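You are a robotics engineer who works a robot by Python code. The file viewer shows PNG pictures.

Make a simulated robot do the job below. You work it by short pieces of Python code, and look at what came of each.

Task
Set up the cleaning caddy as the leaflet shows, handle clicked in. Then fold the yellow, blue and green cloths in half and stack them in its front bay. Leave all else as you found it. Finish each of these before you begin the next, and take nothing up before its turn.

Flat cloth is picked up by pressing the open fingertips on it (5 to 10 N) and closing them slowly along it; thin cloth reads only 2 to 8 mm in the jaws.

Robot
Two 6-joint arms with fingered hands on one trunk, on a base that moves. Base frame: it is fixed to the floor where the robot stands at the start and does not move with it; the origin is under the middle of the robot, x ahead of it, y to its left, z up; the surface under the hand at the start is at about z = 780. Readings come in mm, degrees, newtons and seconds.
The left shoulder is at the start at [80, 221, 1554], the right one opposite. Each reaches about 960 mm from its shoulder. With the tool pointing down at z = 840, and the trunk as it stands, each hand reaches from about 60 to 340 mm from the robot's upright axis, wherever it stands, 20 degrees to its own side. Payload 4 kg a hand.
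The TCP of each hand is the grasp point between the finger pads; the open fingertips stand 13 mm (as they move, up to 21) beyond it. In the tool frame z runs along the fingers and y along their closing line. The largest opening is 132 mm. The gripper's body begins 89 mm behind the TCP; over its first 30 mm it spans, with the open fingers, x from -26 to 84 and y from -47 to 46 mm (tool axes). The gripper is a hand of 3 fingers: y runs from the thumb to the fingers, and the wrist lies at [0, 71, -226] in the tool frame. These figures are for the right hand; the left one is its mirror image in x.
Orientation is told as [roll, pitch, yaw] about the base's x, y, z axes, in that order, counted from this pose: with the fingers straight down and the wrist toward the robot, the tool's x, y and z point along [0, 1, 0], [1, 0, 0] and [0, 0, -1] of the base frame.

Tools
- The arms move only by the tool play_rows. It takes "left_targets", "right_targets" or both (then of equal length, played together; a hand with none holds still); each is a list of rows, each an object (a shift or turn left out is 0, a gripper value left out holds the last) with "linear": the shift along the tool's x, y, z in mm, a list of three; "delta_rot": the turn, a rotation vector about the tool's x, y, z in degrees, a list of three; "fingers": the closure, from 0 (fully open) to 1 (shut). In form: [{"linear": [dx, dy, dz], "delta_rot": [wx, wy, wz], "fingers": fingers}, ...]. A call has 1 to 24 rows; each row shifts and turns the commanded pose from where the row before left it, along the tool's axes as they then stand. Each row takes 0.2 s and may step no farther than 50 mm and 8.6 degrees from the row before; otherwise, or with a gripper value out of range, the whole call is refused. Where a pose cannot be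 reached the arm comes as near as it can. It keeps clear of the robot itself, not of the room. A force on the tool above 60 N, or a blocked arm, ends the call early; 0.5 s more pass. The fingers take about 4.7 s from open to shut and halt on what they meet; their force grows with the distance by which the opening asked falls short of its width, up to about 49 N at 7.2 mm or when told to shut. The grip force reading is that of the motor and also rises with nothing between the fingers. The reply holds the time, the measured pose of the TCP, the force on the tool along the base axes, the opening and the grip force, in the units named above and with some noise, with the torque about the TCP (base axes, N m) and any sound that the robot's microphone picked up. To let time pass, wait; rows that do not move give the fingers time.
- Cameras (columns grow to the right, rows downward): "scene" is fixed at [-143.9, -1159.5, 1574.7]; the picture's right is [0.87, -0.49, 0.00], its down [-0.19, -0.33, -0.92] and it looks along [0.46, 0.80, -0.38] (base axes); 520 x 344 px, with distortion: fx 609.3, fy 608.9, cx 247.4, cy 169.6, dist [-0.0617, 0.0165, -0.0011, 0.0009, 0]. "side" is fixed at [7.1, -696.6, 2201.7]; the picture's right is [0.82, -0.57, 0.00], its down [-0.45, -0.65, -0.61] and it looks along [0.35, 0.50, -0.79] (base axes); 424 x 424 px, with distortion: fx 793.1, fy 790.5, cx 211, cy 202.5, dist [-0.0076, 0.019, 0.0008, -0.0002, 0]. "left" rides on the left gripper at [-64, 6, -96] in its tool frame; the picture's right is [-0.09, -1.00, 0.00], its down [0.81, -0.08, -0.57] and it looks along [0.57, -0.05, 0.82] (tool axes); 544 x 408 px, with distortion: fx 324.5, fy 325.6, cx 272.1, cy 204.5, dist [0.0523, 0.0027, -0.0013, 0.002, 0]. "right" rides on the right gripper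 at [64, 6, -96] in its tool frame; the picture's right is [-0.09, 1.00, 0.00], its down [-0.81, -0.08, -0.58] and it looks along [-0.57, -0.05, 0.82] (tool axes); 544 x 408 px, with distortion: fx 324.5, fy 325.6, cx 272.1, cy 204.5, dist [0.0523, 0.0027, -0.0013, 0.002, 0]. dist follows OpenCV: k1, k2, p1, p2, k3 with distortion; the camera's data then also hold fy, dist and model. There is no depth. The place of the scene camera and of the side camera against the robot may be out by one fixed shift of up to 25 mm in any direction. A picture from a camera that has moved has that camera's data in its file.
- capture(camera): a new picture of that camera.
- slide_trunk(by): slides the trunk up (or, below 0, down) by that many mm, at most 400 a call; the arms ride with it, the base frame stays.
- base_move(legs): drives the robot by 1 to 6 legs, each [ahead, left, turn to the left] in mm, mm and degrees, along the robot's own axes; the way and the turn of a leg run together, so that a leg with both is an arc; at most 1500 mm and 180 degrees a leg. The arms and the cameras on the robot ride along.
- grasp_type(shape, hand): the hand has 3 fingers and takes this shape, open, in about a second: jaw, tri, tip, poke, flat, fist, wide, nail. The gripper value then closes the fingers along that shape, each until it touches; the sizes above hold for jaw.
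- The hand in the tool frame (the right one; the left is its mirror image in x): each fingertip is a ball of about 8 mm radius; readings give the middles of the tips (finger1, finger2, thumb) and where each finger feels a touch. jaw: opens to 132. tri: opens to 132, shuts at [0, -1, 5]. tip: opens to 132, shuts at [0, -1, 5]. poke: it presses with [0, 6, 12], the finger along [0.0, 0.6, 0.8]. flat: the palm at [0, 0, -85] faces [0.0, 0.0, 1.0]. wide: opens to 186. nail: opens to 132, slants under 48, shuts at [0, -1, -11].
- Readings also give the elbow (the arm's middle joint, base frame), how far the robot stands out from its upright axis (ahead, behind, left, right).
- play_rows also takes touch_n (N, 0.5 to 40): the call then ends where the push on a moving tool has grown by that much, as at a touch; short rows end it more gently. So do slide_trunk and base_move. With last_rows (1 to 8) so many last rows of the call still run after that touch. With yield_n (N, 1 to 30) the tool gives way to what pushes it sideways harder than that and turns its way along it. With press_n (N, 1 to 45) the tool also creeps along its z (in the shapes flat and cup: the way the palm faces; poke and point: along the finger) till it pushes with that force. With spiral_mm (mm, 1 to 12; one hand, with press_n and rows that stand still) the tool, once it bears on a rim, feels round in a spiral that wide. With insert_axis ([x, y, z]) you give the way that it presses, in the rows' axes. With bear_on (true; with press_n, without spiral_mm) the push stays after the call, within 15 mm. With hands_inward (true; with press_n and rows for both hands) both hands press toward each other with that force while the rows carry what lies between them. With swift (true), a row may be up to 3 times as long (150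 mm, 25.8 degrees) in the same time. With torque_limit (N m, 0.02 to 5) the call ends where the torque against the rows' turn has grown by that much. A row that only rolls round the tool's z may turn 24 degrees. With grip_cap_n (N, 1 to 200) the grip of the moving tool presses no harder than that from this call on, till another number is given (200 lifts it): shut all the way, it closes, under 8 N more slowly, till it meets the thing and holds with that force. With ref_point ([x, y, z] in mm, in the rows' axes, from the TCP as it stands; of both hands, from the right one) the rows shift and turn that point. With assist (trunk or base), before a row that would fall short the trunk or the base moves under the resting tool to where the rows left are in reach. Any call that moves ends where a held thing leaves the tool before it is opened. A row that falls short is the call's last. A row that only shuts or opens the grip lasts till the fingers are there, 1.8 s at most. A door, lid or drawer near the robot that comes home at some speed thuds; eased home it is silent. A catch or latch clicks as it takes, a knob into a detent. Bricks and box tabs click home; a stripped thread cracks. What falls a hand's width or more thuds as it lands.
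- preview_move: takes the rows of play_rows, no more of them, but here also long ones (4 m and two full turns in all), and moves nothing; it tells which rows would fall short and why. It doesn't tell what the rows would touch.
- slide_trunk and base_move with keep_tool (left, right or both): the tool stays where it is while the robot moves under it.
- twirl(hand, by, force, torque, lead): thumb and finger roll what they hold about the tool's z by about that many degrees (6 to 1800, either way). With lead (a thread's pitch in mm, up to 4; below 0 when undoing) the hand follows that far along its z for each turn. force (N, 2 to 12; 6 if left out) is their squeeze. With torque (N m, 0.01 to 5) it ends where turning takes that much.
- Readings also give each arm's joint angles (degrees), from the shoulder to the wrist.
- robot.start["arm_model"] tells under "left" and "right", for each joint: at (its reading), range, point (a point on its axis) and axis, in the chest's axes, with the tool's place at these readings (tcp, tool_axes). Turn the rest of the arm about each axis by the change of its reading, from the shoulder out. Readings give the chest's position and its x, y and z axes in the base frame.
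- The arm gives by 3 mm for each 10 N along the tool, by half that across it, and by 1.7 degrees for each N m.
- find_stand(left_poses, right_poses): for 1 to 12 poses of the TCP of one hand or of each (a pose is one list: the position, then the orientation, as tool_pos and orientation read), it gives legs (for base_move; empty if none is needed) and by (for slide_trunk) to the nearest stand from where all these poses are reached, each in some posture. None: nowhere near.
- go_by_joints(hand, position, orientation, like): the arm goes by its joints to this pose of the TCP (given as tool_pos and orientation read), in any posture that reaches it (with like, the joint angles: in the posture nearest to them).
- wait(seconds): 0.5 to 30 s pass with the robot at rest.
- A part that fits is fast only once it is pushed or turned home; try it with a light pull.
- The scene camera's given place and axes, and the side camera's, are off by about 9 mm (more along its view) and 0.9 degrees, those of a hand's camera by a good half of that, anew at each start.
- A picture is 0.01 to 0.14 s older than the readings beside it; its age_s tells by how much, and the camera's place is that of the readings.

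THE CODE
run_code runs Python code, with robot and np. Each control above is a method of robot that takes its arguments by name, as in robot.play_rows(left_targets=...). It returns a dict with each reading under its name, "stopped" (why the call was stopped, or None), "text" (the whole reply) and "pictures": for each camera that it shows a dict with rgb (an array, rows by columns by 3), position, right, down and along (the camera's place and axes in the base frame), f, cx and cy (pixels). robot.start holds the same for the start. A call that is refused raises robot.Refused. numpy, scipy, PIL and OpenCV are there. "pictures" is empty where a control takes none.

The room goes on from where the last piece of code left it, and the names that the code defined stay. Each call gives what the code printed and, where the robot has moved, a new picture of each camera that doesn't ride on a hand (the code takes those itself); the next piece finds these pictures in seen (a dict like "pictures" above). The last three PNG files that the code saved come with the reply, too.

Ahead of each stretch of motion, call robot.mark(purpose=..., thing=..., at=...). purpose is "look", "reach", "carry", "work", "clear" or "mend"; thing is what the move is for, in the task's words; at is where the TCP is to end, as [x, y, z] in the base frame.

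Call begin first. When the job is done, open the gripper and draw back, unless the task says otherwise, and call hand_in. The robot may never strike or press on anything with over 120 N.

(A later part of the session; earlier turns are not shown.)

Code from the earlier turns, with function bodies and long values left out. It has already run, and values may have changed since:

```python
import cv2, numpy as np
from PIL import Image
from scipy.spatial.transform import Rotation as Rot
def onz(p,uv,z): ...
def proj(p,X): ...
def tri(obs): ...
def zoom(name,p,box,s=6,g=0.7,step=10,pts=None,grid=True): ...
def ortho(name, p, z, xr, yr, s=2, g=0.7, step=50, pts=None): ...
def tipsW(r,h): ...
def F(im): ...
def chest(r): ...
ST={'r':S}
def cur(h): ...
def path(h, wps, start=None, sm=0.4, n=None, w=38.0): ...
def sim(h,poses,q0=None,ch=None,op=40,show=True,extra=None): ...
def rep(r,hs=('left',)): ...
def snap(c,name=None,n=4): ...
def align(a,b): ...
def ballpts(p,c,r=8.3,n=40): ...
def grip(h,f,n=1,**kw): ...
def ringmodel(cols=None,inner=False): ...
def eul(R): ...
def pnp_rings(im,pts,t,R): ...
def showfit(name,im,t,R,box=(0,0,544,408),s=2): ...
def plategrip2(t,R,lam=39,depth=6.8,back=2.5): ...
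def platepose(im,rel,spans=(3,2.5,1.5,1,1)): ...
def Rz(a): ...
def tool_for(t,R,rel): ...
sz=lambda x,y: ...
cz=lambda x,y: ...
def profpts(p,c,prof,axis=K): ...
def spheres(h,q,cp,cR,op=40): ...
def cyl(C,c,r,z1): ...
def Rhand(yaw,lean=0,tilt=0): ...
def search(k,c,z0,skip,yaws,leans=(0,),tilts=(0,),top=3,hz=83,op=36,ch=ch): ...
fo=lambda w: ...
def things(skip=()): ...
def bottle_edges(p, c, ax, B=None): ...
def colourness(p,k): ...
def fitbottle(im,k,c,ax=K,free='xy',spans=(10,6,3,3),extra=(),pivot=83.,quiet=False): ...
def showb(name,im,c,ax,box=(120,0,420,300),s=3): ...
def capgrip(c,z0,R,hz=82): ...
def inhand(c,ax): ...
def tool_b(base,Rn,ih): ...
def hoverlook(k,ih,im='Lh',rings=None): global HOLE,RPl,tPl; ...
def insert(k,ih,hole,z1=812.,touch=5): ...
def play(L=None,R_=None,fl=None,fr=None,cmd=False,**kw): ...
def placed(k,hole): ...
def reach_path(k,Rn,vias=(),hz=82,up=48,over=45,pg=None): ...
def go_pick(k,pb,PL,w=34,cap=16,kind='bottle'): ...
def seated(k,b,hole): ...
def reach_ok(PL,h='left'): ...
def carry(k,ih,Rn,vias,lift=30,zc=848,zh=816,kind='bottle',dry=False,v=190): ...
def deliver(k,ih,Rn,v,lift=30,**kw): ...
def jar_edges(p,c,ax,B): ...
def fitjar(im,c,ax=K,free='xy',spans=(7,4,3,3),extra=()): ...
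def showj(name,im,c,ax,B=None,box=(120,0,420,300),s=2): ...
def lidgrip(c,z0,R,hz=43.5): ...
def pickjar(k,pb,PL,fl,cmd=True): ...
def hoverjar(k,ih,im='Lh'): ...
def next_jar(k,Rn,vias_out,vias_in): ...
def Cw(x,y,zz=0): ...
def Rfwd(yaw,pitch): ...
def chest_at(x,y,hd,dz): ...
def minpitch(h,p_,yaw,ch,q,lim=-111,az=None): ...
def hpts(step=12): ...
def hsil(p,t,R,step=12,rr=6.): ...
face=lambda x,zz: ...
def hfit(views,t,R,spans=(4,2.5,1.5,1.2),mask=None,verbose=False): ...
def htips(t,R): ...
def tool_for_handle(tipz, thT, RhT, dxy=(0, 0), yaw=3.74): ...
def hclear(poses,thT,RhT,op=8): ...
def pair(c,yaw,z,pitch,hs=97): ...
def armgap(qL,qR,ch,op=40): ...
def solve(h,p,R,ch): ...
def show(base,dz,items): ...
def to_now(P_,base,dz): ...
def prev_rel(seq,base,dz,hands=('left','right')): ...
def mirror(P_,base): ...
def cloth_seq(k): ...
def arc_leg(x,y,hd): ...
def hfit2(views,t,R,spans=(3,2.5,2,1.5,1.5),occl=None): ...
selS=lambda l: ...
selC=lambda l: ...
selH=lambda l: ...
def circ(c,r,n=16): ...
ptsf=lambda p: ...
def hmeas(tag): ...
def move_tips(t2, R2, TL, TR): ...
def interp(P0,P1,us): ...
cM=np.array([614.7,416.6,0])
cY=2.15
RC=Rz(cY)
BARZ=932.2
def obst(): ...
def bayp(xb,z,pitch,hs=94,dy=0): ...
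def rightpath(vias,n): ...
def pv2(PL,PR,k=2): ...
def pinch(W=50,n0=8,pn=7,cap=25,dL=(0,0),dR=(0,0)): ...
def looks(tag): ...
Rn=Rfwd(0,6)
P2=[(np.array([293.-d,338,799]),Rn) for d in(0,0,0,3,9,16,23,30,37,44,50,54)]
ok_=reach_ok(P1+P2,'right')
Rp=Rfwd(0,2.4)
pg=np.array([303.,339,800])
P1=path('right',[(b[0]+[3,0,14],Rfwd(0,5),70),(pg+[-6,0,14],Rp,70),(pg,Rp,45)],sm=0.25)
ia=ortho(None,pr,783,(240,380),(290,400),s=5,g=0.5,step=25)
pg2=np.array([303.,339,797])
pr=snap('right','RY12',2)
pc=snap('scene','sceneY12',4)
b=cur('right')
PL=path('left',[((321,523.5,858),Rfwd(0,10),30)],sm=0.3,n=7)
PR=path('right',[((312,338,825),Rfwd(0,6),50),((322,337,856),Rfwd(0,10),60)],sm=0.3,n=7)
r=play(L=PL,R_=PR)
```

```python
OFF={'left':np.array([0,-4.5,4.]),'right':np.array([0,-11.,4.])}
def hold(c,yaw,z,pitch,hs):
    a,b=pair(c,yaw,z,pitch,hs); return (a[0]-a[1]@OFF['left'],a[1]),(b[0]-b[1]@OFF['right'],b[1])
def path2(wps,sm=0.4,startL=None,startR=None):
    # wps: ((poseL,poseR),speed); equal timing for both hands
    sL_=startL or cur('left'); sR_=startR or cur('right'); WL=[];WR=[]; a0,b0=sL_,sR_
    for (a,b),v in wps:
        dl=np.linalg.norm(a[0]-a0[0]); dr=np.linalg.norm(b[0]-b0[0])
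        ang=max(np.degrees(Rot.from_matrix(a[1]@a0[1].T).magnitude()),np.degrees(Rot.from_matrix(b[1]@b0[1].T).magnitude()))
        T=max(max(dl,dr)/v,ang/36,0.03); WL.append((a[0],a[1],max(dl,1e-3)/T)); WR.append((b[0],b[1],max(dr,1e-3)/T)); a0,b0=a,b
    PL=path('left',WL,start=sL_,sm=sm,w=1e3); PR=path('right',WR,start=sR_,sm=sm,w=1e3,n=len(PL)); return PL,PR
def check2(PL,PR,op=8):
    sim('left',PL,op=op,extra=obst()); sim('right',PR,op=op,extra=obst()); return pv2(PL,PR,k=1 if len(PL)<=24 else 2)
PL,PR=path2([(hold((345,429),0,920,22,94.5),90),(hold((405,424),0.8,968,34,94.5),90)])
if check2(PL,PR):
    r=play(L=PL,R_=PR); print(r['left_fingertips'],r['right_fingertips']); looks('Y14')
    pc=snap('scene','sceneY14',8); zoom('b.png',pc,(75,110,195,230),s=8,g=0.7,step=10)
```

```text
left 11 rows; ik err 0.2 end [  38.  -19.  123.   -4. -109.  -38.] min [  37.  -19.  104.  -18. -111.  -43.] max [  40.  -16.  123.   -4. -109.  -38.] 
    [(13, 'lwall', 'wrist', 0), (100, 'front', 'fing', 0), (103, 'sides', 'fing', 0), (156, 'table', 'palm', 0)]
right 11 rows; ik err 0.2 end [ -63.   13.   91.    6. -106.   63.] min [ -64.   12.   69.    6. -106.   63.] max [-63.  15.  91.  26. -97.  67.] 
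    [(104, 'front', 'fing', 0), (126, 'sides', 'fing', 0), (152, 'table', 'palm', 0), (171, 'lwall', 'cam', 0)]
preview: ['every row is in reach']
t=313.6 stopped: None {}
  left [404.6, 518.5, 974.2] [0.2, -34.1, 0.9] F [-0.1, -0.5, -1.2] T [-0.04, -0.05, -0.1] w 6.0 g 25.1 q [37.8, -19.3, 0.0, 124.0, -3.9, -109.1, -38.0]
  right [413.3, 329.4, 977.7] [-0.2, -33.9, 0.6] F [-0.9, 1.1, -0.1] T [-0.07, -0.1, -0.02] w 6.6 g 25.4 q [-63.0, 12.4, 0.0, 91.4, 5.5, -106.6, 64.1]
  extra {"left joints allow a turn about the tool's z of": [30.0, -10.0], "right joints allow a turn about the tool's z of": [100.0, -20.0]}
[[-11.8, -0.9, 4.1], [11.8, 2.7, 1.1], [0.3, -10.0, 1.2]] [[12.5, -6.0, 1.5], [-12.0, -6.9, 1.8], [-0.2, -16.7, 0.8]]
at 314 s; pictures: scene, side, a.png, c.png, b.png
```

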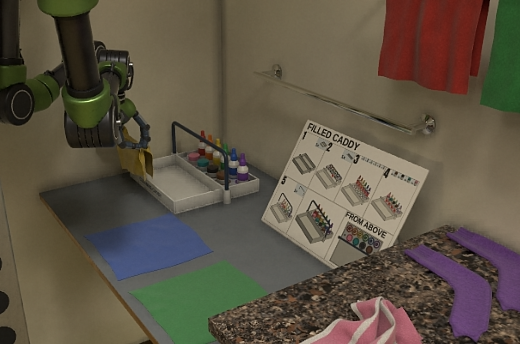

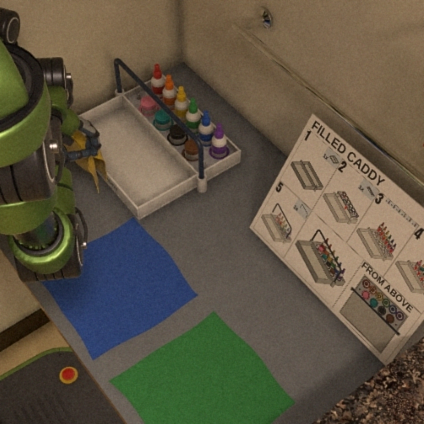

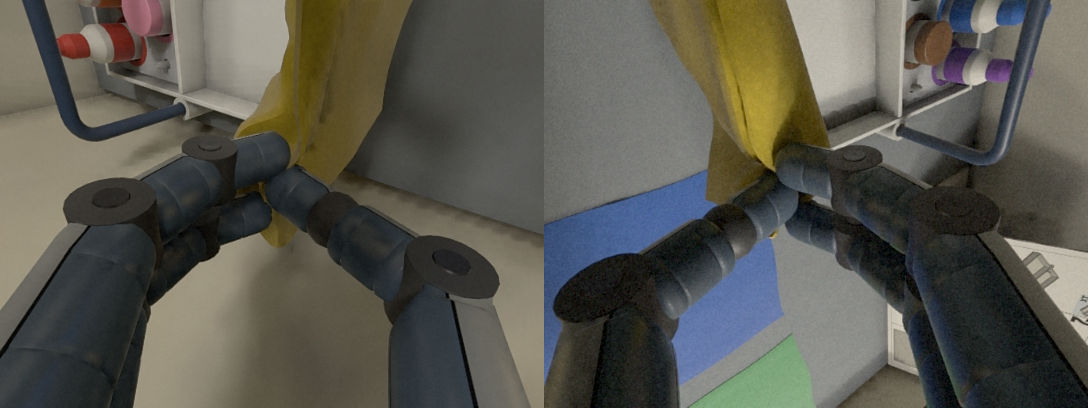

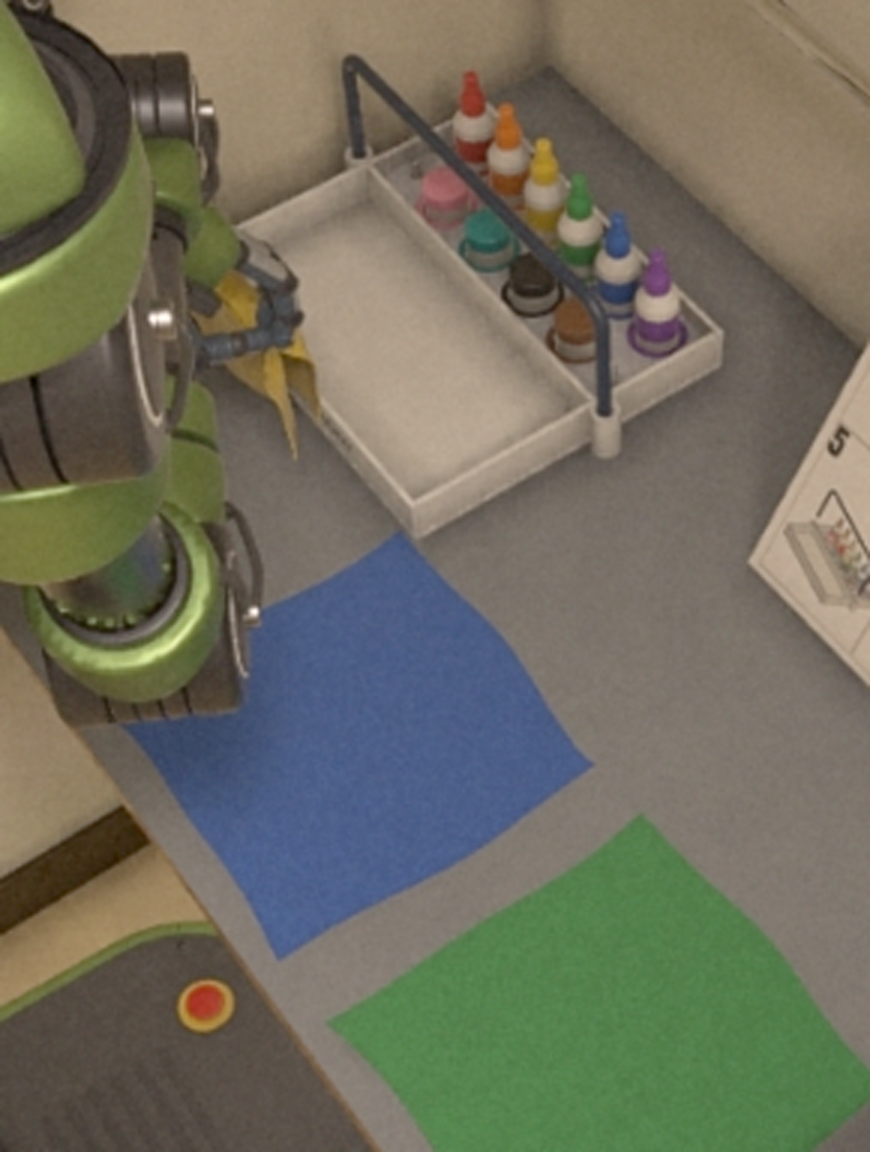

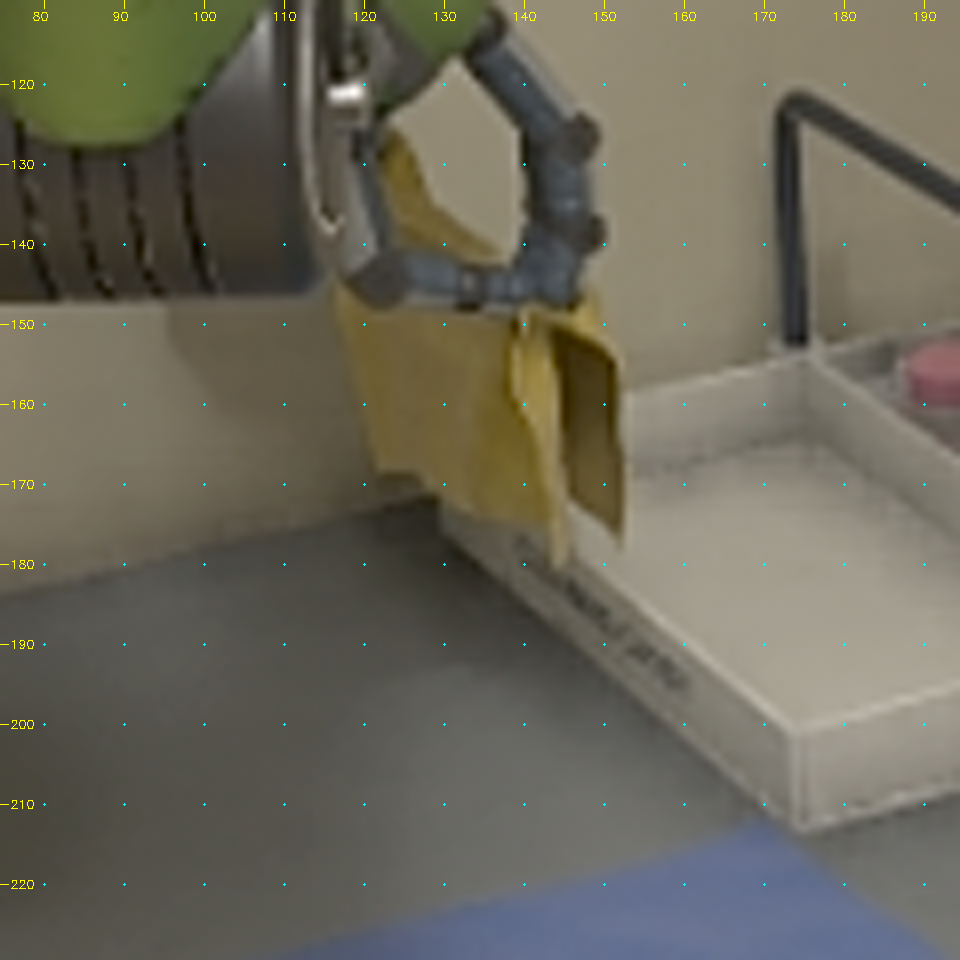

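```python
ps=snap('side','sideY14',8); pl=snap('left','LY14',4); pr=snap('right','RY14',4)
zoom('a.png',ps,(55,120,125,200),s=12,g=0.7,step=10)
zoom('b.png',pl,(150,0,450,280),s=3,g=0.5,step=25); zoom('c.png',pr,(80,0,380,280),s=3,g=0.5,step=25)
print(tri([(pc,(144,180.5)),(ps,(98,192))]),tri([(pc,(152,178)),(ps,(106,179))]))
print(tri([(pc,(144,180.5)),(pr,(161,200))]))
```

```text
(array([390.8, 292.7, 882.8]), [0.24, 0.31]) (array([426. , 323.4, 870.7]), [0.25, 0.33])
(array([390.1, 290.6, 884. ]), [0.28, 1.35])
at 314 s; pictures: a.png, b.png, c.png
```

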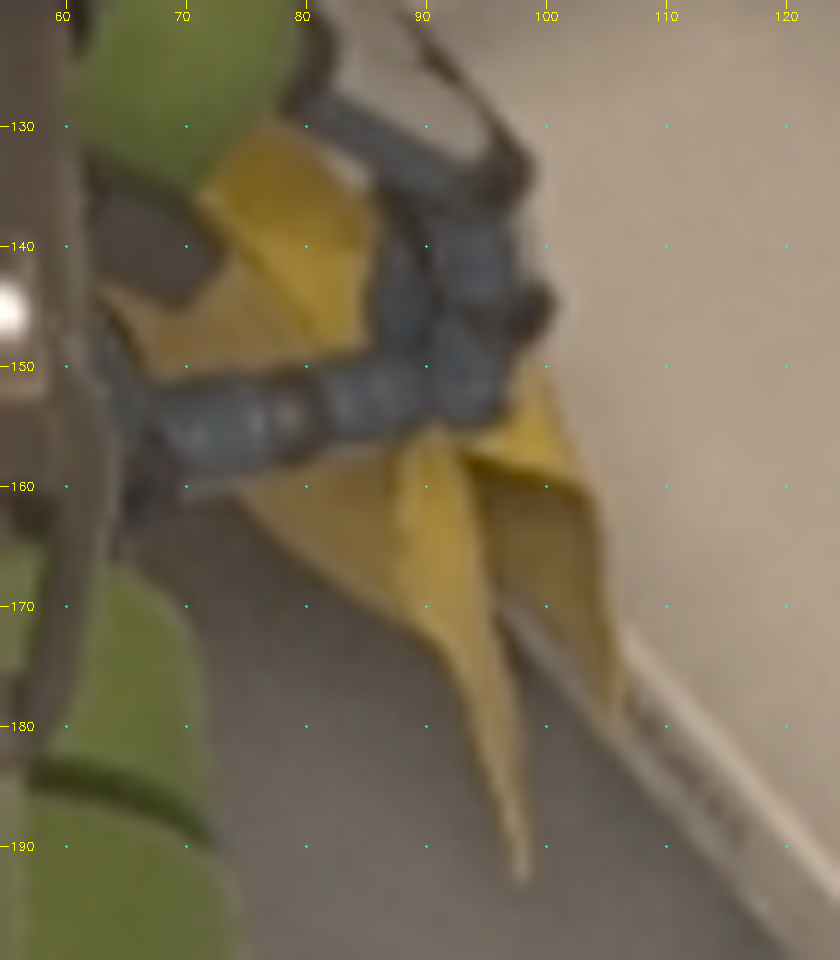

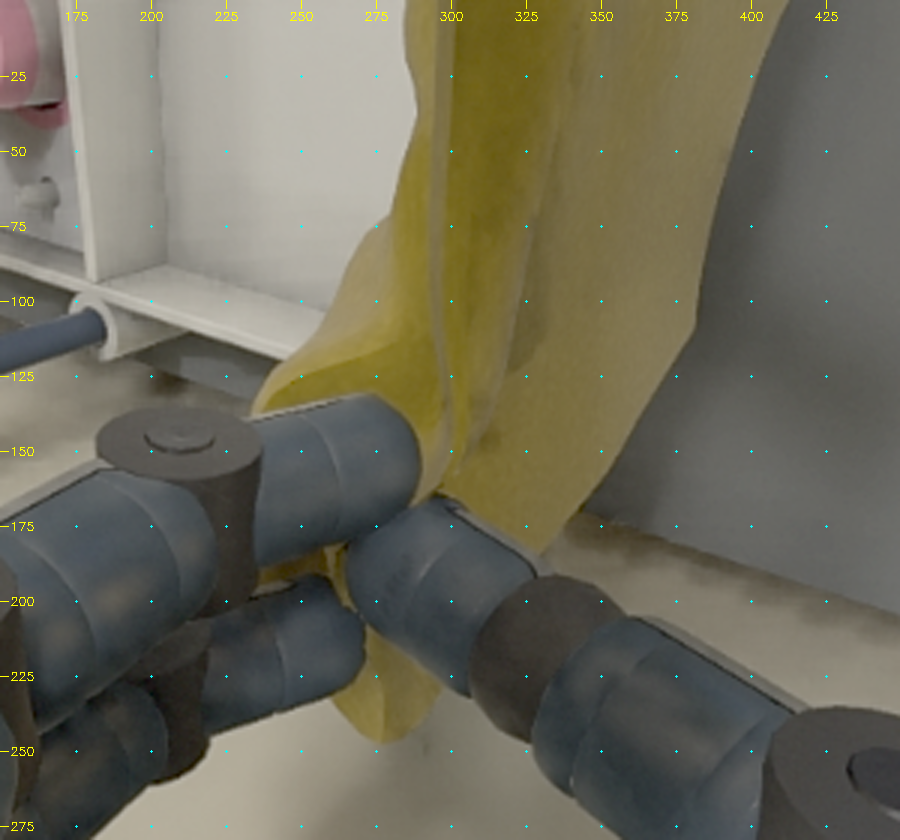

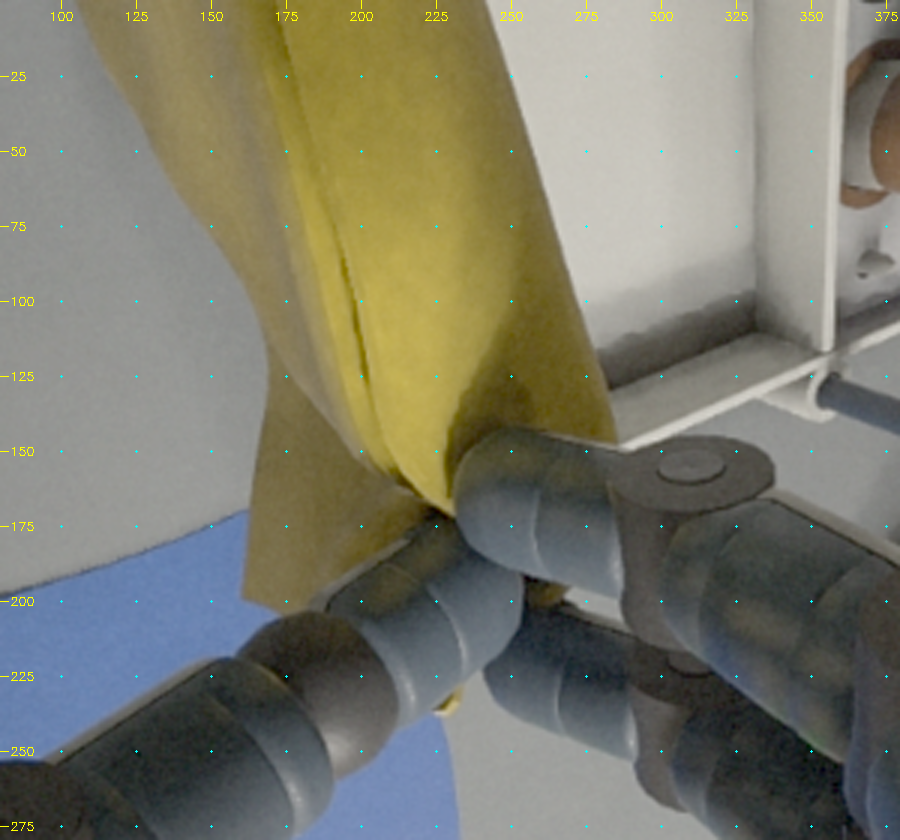

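```python
print('left near corner',tri([(pc,(122,168)),(pl,(381,109))]))
def bayh(xb,z,pitch,hs=94.5,dy=-5): return hold(cM+RC@[xb,dy,0],cY,z,pitch,hs)
def lay_wps(zf=0,dy=-5,hs=94.5):
    return [(bayh(-160,893,34,hs,dy),80),(bayh(-100,858+zf/2,30,hs,dy),70),(bayh(-55,824+zf,26,hs,dy),60),(bayh(-22,804+zf,23,hs,dy),45)]
DT=-72
a=cur('left'); b=cur('right'); cp,cR=chest(ST['r']); chL=(cp+[0,0,DT],cR)
sa=(a[0]+[0,0,DT],a[1]); sb=(b[0]+[0,0,DT],b[1])
PL,PR=path2(lay_wps(),startL=sa,startR=sb)
sim('left',PL,ch=chL,op=2,extra=obst()); sim('right',PR,ch=chL,op=2,extra=obst())
up=lambda P_,d:[(p_-[0,0,d],R_) for p_,R_ in P_]
pv2(up(PL,DT),up(PR,DT),k=1); print(len(PL),PL[-1][0],PR[-1][0])
```

```text
left near corner (array([405.3, 526.4, 832. ]), [0.05, 0.25])
left 20 rows; ik err 0.3 end [  18.   12.   77.   -5. -105.  -17.] min [  18.  -18.   77.   -5. -110.  -37.] max [  37.   12.  123.   -3. -105.  -17.] 
    [(-7, 'rear', 'fing', 19), (15, 'handle', 'palm', 19), (21, 'lwall', 'wrist', 0), (33, 'front', 'fing', 11)]
right 20 rows; ik err 0.3 end [-42.  47.  20.  11. -80.  36.] min [ -62.   13.   20.    5. -106.   36.] max [-42.  47.  90.  11. -80.  63.] 
    [(-9, 'rear', 'fing', 19), (9, 'handle', 'palm', 19), (32, 'sides', 'fing', 18), (39, 'front', 'fing', 11)]
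preview: ['every row is in reach']
20 [591.9 505.3 809.4] [605.  316.7 812. ]
at 314 s; pictures: scene, side
```

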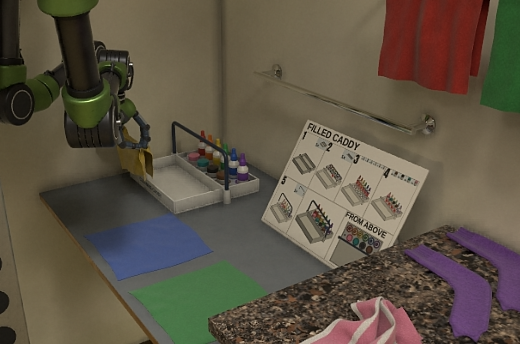

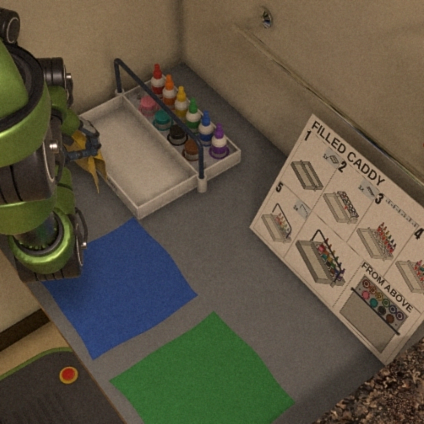

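```python
def lay_wps(zf=0,dy=-5,hs=94.5,xe=-24):
    return [(bayh(-160,893,35,hs,dy),80),(bayh(-100,858+zf/2,34,hs,dy),70),(bayh(-55,825+zf,32.5,hs,dy),60),(bayh(xe,805+zf,31,hs,dy),45)]
DT=-76; chL=(cp+[0,0,DT],cR); sa=(a[0]+[0,0,DT],a[1]); sb=(b[0]+[0,0,DT],b[1])
PL,PR=path2(lay_wps(),startL=sa,startR=sb)
sim('left',PL,ch=chL,op=0,extra=obst()); sim('right',PR,ch=chL,op=0,extra=obst())
if pv2(up(PL,DT),up(PR,DT),k=1):
    robot.mark(purpose='carry',thing='yellow cloth',at=[float(v) for v in PL[-1][0].round()])
    rep(robot.slide_trunk(by=DT),('left','right'))
    PL,PR=path2(lay_wps())
    r=play(L=PL,R_=PR); looks('Y15')
    zoom('b.png',F('sceneY15'),(120,110,270,225),s=7,g=0.7,grid=False); zoom('c.png',F('sideY15'),(55,60,255,225),s=5,g=0.7,grid=False)
```

```text
left 20 rows; ik err 0.3 end [ 20.   7.  84.  -3. -99. -18.] min [  20.  -18.   84.   -4. -110.  -37.] max [ 37.   7. 123.  -2. -99. -18.] 
    [(-2, 'rear', 'fing', 19), (21, 'lwall', 'wrist', 0), (28, 'front', 'fing', 11), (30, 'handle', 'fing', 18)]
right 20 rows; ik err 0.3 end [-44.  35.  42.   6. -84.  41.] min [ -62.   13.   42.    4. -106.   41.] max [-44.  35.  90.   6. -84.  63.] 
    [(-6, 'rear', 'fing', 19), (24, 'handle', 'fing', 18), (33, 'sides', 'fing', 15), (34, 'front', 'fing', 11)]
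preview: ['every row is in reach']
t=315.8 stopped: None {}
  left [404.7, 518.3, 898.6] [0.2, -34.1, 0.9] F [0.0, -0.6, -0.6] T [-0.04, 0.01, -0.09] w 6.0 g 25.2 q [37.7, -19.3, 0.0, 124.0, -3.9, -109.2, -38.0]
  right [413.0, 329.3, 902.0] [-0.2, -33.9, 0.6] F [-0.2, 1.4, 0.5] T [-0.1, 0.05, -0.05] w 6.6 g 24.4 q [-63.0, 12.4, 0.0, 91.5, 5.5, -106.7, 64.1]
t=320.6 stopped: None {}
  left [588.9, 504.7, 810.6] [-0.2, -31.2, 2.2] F [-0.9, -0.1, 0.5] T [-0.06, -0.11, -0.09] w 6.0 g 25.0 q [19.6, 5.8, 0.0, 85.3, -2.6, -99.5, -17.8]
  right [602.2, 317.3, 813.8] [0.2, -31.0, 2.3] F [-1.2, 1.2, 0.5] T [-0.09, -0.09, -0.04] w 5.7 g 25.2 q [-44.0, 33.6, 0.0, 44.9, 6.1, -85.0, 40.8]
  extra {"left joints allow a turn about the tool's z of": [140.0, -190.0], "right joints allow a turn about the tool's z of": [110.0, -60.0]}
at 321 s; pictures: scene, side, a.png, b.png, c.png
```

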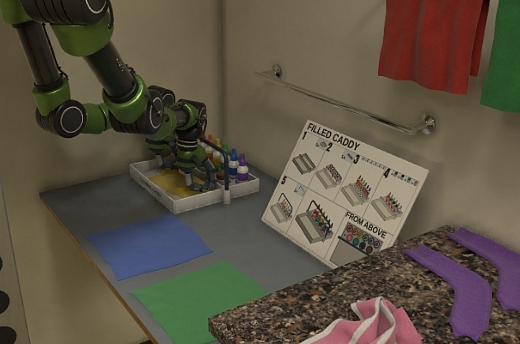

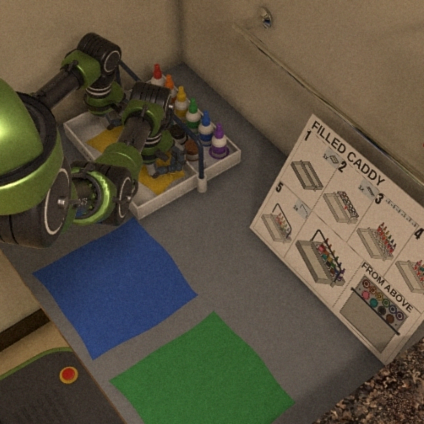

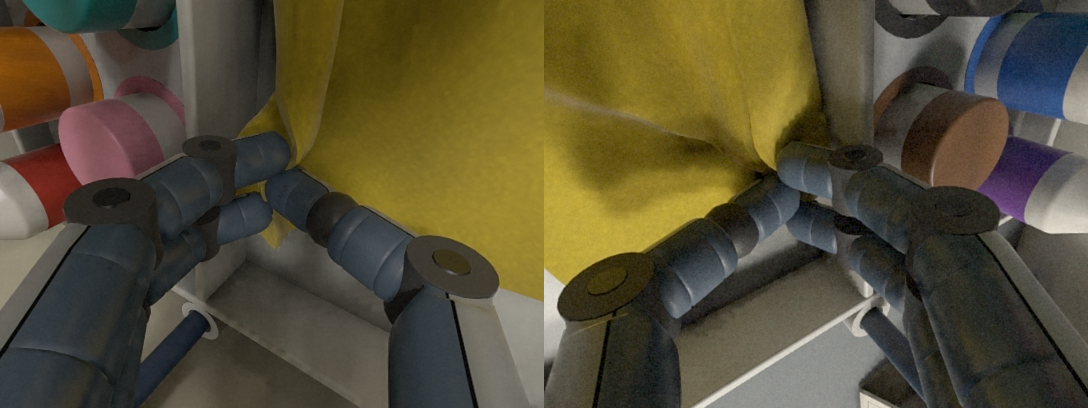

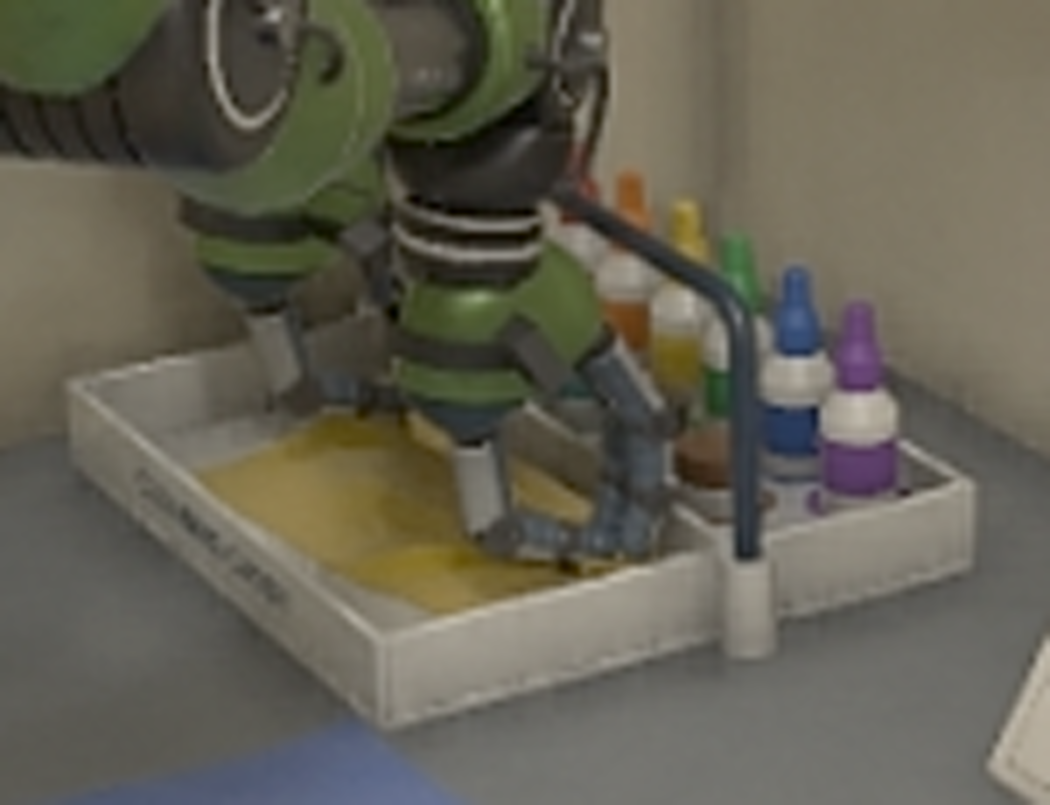

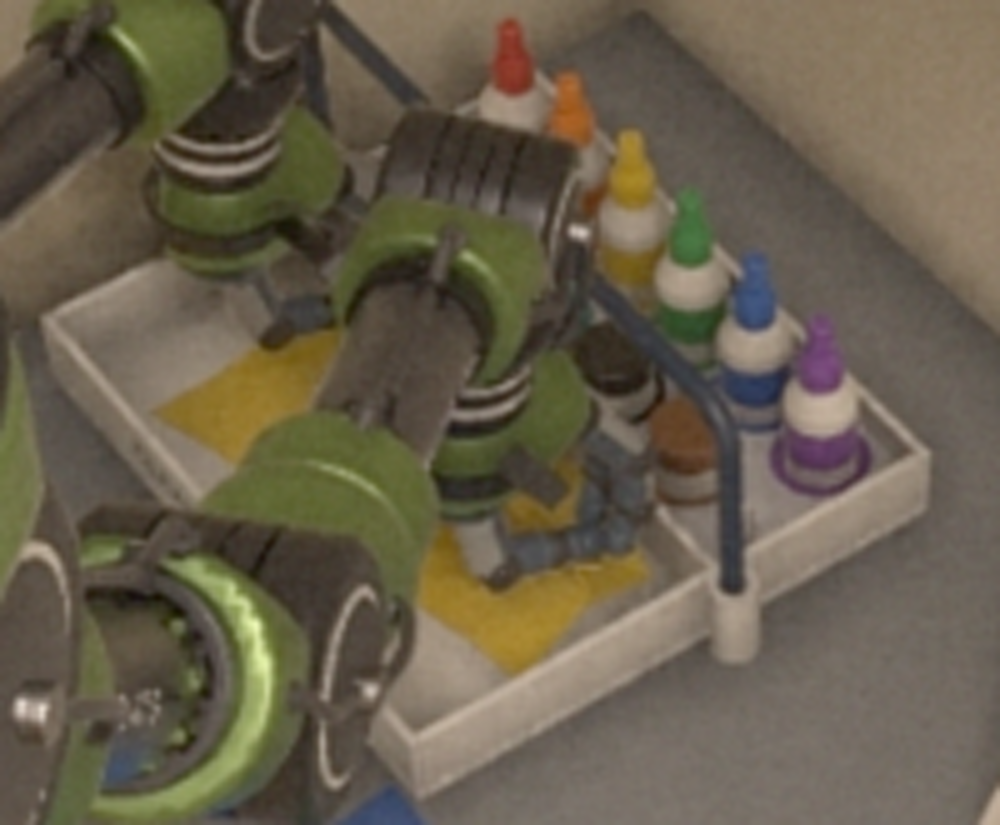

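```python
def release(W=16):
    a=cur('left'); b=cur('right'); f_=RC@[1,0,0]
    dl=[(0,0),(-1,0),(-4,1),(-7,2),(-10,4),(-13,7),(-16,11)]; dr=[(0,0),(-2,0),(-6,1),(-10,2),(-14,4),(-18,7),(-22,11)]
    PL=[(a[0]+x*f_+[0,0,z],a[1]) for x,z in dl]; PR=[(b[0]+x*f_+[0,0,z],b[1]) for x,z in dr]
    P2=path2([(bayp(-62,850,32,95,-5),90),(bayp(-95,885,33,95,-5),120)],sm=0.2,startL=PL[-1],startR=PR[-1])
    return PL+P2[0],PR+P2[1]
PL,PR=release()
sim('left',PL[5:],op=16,extra=obst()); sim('right',PR[5:],op=16,extra=obst())
robot.mark(purpose='clear',thing='yellow cloth',at=[float(v) for v in PL[-1][0].round()])
r=play(L=PL,R_=PR,fl=fo(16),fr=fo(16)); looks('Y16')
zoom('b.png',F('sceneY16'),(120,110,270,225),s=7,g=0.7,grid=False); zoom('c.png',F('sideY16'),(55,60,255,225),s=5,g=0.7,grid=False)
```

```text
left 8 rows; ik err 0.2 end [  24.   -5.  109.   -3. -111.  -23.] min [  20.   -5.   88.   -3. -111.  -23.] max [  24.    4.  109.   -3. -101.  -19.] 
    [(6, 'rear', 'fing', 0), (26, 'handle', 'fing', 3), (38, 'front', 'fing', 4), (39, 'lwall', 'wrist', 0)]
right 8 rows; ik err 0.2 end [ -50.   20.   78.    5. -103.   49.] min [ -50.   20.   51.    5. -103.   42.] max [-45.  31.  78.   6. -88.  49.] 
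    [(5, 'rear', 'fing', 0), (25, 'handle', 'fing', 3), (34, 'sides', 'fing', 0), (38, 'front', 'fing', 4)]
t=324.5 stopped: None {}
  left [516.6, 503.8, 885.2] [-0.1, -32.8, 2.2] F [0.1, 0.0, -0.9] T [-0.04, -0.01, -0.1] w 16.9 g 0.0 q [23.8, -5.1, 0.0, 109.7, -2.8, -111.1, -22.6]
  right [523.6, 313.1, 885.0] [-0.3, -32.9, 2.2] F [-0.5, 0.5, 0.4] T [-0.03, -0.04, -0.01] w 14.5 g 0.0 q [-50.5, 19.7, 0.0, 78.7, 5.3, -103.1, 49.6]
  extra {"left joints allow a turn about the tool's z of": [140.0, -190.0], "right joints allow a turn about the tool's z of": [120.0, -230.0]}
at 324 s; pictures: scene, side, a.png, b.png, c.png
```

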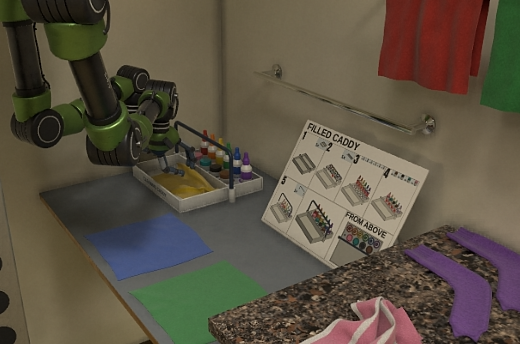

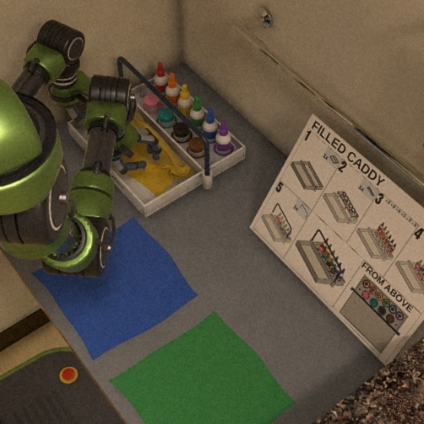

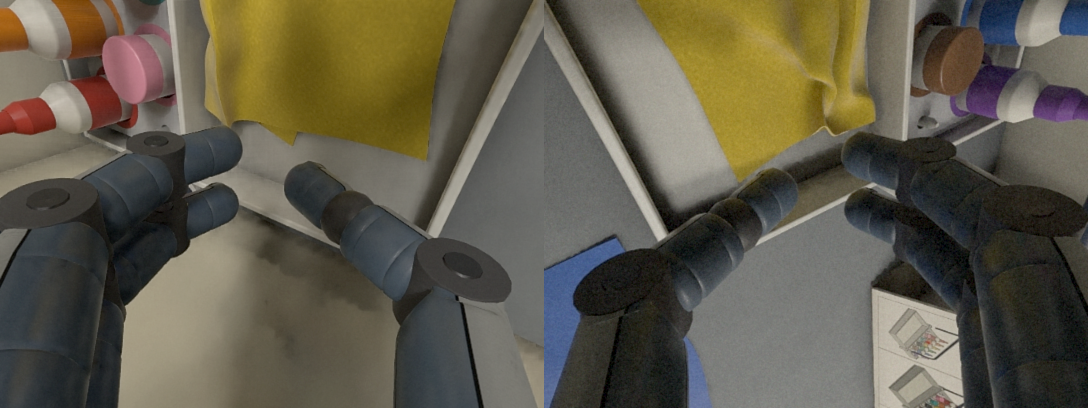

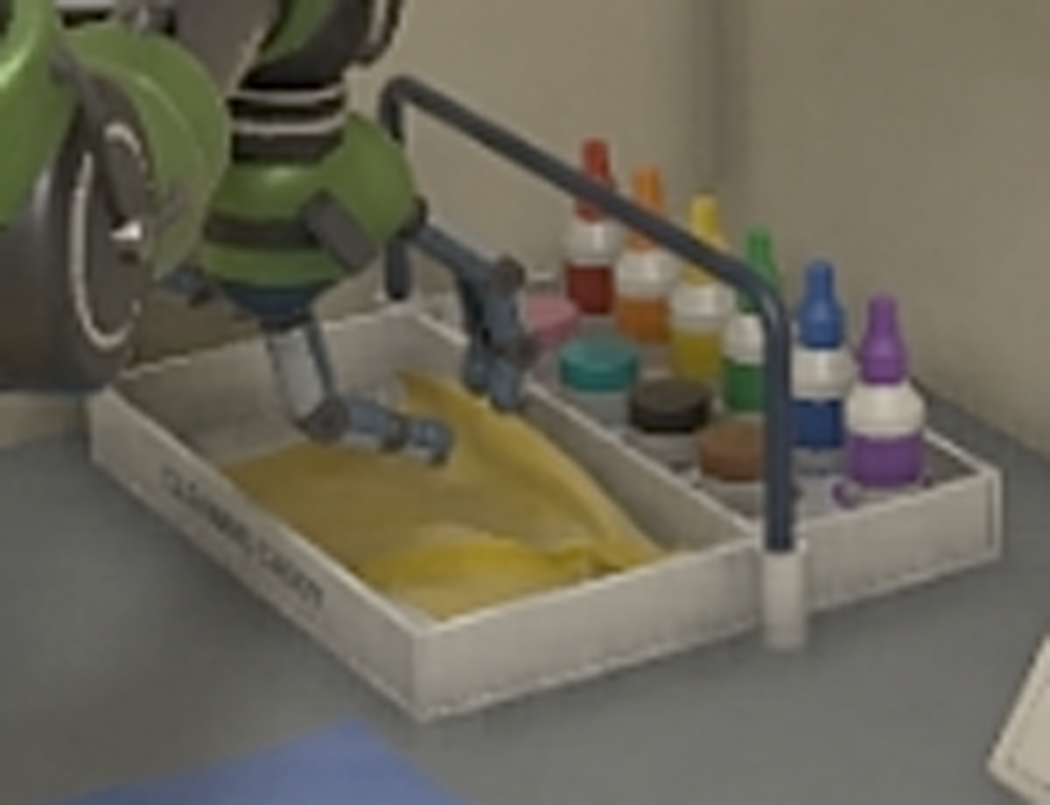

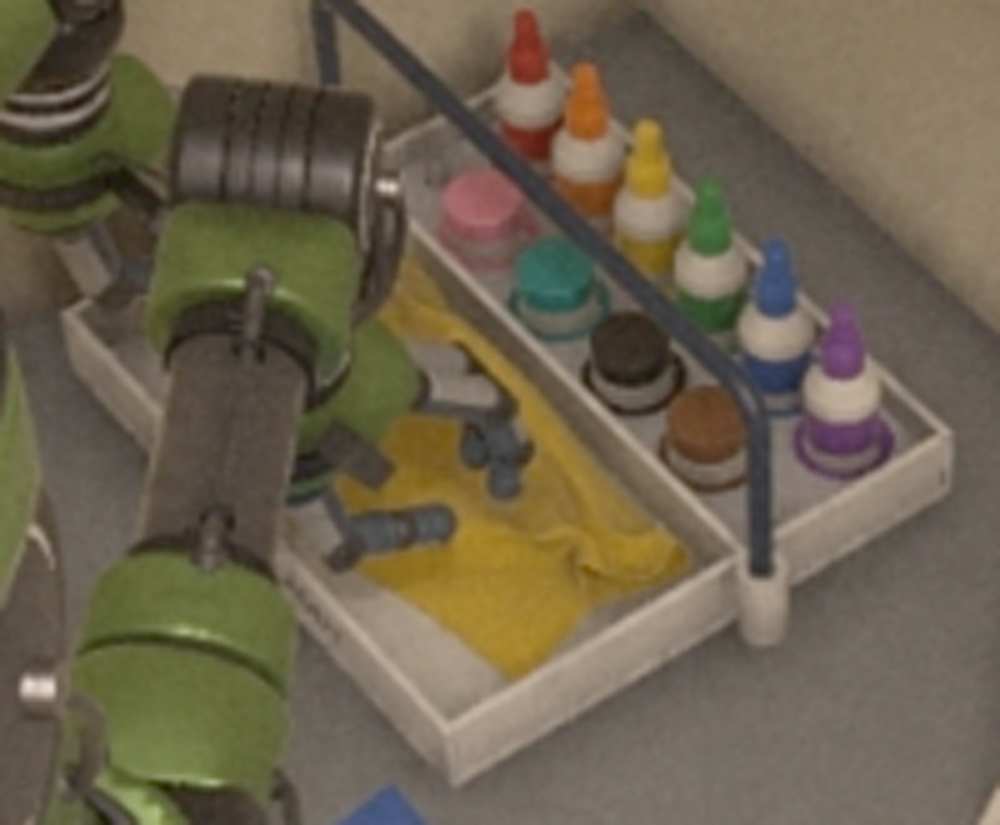

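```python
ps=snap('side','sideY16',8); pc=snap('scene','sceneY16',8); pl=snap('left','LY16',4); pr=snap('right','RY16',4)
selS2=lambda l:((l[:,0]<5)&(np.abs(l[:,1])<150))|((l[:,0]>5)&(l[:,0]<105)&((l[:,1]>0)|(l[:,0]<70)))
selC2=lambda l:((l[:,0]<5)&(l[:,1]>-120))|((l[:,0]>5)&(l[:,0]<105)&(l[:,1]>0))
def caddyfit(ps,pc,d=(0,0),dy=0):
    global cM,cY,RC
    t4,R4=hfit2([(ps,1,selS2),(pc,1,selC2)],np.r_[cM[:2]+d,BARZ],Rz(cY+dy)@np.column_stack([[0,0,-1.],[0,-1,0],[-1,0,0]]),spans=(6,5,3,2,1.5,1.5))
    a_,b_=htips(t4,R4); print('bar',t4.round(1),'tips',a_.round(1),b_.round(1))
    m=(a_+b_)/2*0.3+t4*0.7; cM=np.r_[m[:2],0]; cY=np.degrees(np.arctan2(b_[0]-a_[0],a_[1]-b_[1])); RC=Rz(cY); print(cM,cY); return t4,R4
t4,R4=caddyfit(ps,pc,(13,0),0.5)
zoom('b.png',ps,(55,40,255,225),s=4,grid=False,pts=proj(ps,hsil(ps,t4,R4)[0]))
ia=ortho(None,pl,789,(440,660),(400,590),s=3,g=0.55); ib=ortho(None,pr,789,(440,660),(240,430),s=3,g=0.55); Image.fromarray(np.hstack([ia,ib])).save('a.png')
zoom('c.png',pl,(170,0,470,200),s=3.5,g=0.5,grid=False)
```

```text
n [149, 127] med 0.23
bar [627.2 418.3 931.9] tips [618.3 588.  790.3] [637.7 248.6 790.5]
[627.5 418.3   0. ] 3.265469236002461
at 324 s; pictures: b.png, a.png, c.png
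```

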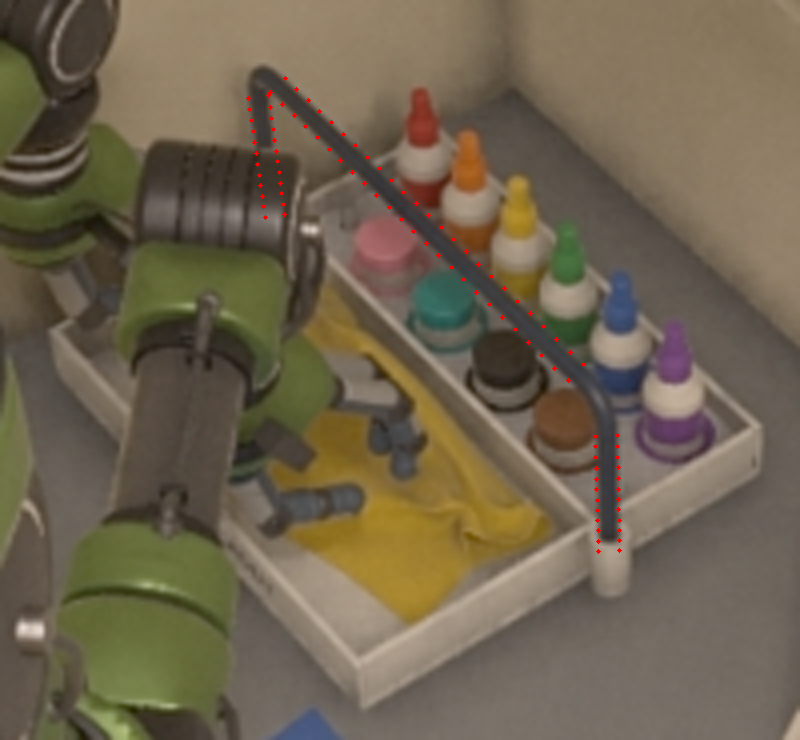

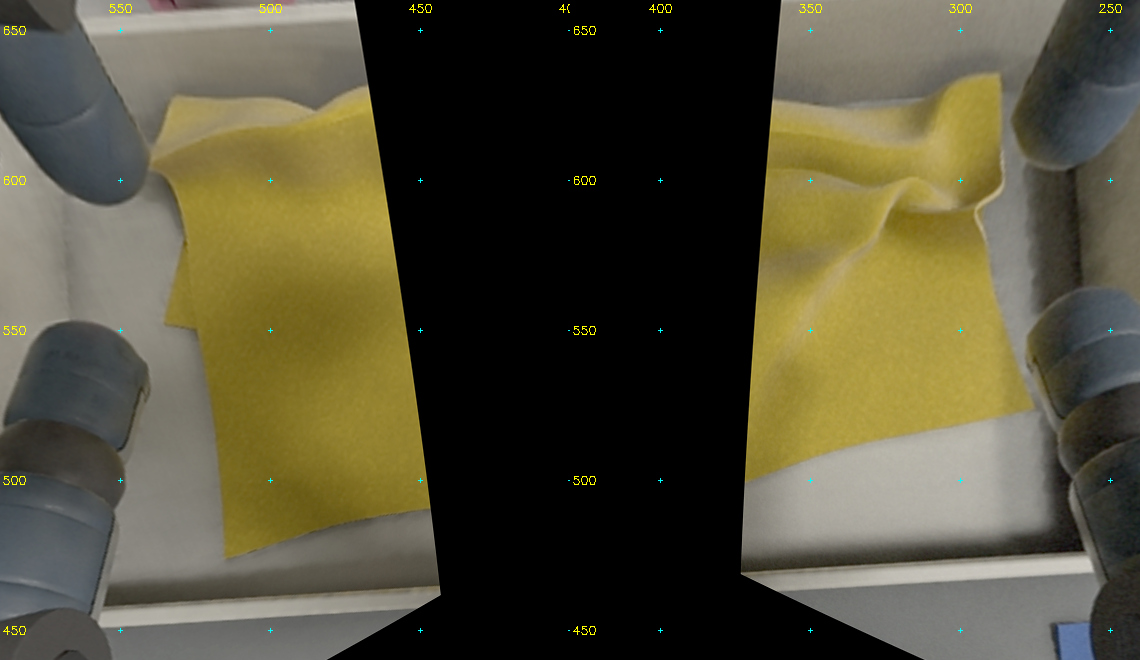

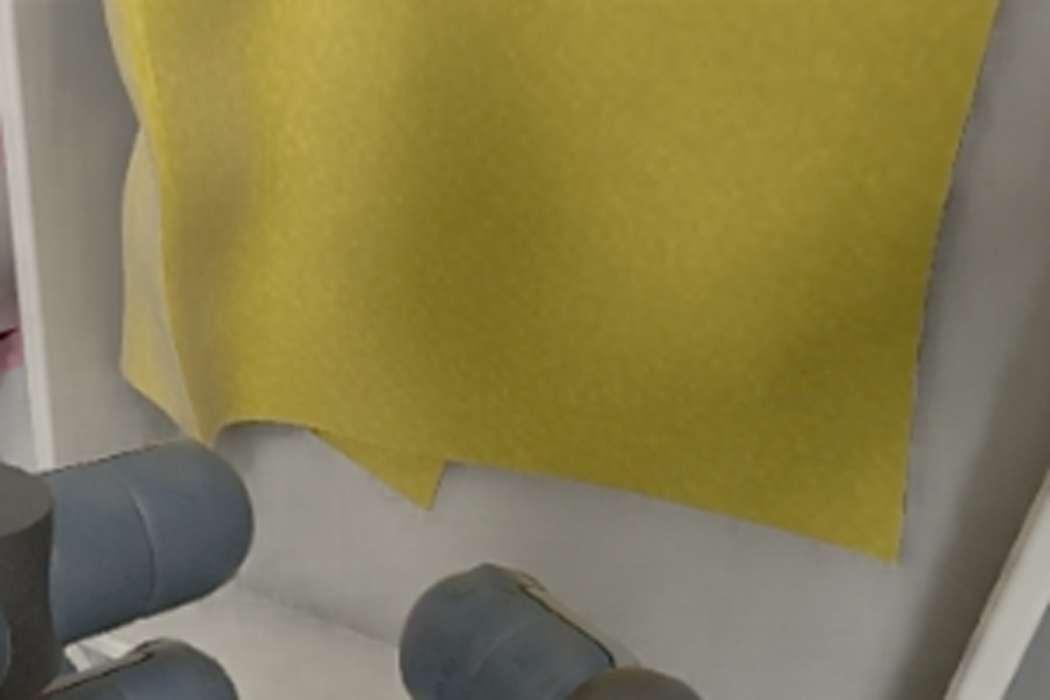

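```python
uvc=(170+430/3.5-0.5,510/3.5-0.5); pl0=pl
print(onz(pl,uvc,786),onz(pl,uvc,789))
def thumbpose(pt,pitch,W,yaw=3.):
    R=Rfwd(yaw,pitch); return (np.array(pt,float)-R@[0,-(W/2+8.7),3.7],R)
robot.mark(purpose='mend',thing='yellow cloth',at=[566,533,800])
cp,cR=chest(ST['r']); chH=(cp+[0,0,76],cR); a=cur('left'); sa=(a[0]+[0,0,76],a[1])
T0=thumbpose((553,533,818),21,10); T1=thumbpose((555,533,795),20,10); T2=thumbpose((500,532,795),10,70)
PL=path('left',[((535,520,880),Rfwd(3,27),130),(T0[0],T0[1],90)],start=sa,sm=0.4)
q=sim('left',PL+[T1],ch=chH,op=10,extra=obst()); sim('left',[T2],q0=q,ch=chH,op=70,extra=obst())
rep(robot.slide_trunk(by=76),('left','right'))
PL=path('left',[((535,520,880),Rfwd(3,27),130),(T0[0],T0[1],90)],sm=0.4)
r=play(L=PL,fl=fo(10)); print(tipsW(r,'left').round(1).tolist())
pl=snap('left','LY17',4); zoom('c.png',pl,(170,40,470,280),s=3.5,g=0.5,step=25)
ortho('a.png',pl,787,(480,640),(480,580),s=6,g=0.55,step=10)
```

```text
[553.3 536.7 786. ] [551.9 535.1 789. ]
left 10 rows; ik err 0.1 end [ 22.  15.  59.  -7. -94. -19.] min [  22.   -4.   59.   -7. -110.  -23.] max [ 24.  15. 107.  -3. -94. -19.] 
    [(11, 'lwall', 'wrist', 8), (13, 'sides', 'fing', 9), (17, 'rear', 'fing', 9), (27, 'handle', 'fing', 9)]
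left 1 rows; ik err 0.1 end [  22.   18.   55.  -10. -102.  -18.] min [  22.   18.   55.  -10. -102.  -18.] max [  22.   18.   55.  -10. -102.  -18.] 
    [(9, 'lwall', 'wrist', 0), (12, 'front', 'fing', 0), (12, 'sides', 'fing', 0), (15, 'rear', 'fing', 0)]
t=326.1 stopped: None {}
  left [517.1, 502.9, 960.7] [-0.1, -32.8, 2.1] F [0.0, 0.0, -1.2] T [-0.04, -0.04, -0.09] w 16.9 g 0.1 q [23.6, -5.1, 0.0, 109.6, -2.8, -111.1, -22.5]
  right [523.6, 312.8, 960.5] [-0.3, -32.9, 2.2] F [-0.3, 0.9, 0.5] T [-0.11, 0.02, -0.04] w 14.5 g 0.0 q [-50.5, 19.7, 0.0, 78.6, 5.2, -103.0, 49.6]
t=328.3 stopped: None {}
  left [563.9, 534.7, 827.0] [0.2, -21.0, 2.9] F [-0.2, -0.3, -0.1] T [0.01, -0.02, -0.05] w 9.8 g 0.1 q [22.5, 11.7, 0.0, 68.8, -6.5, -98.2, -19.6]
  extra {"left joints allow a turn about the tool's z of": [140.0, -190.0]}
[[578.4, 523.4, 826.8], [576.9, 547.8, 827.1], [552.6, 534.1, 818.4]]
at 328 s; pictures: scene, side, c.png, a.png
```

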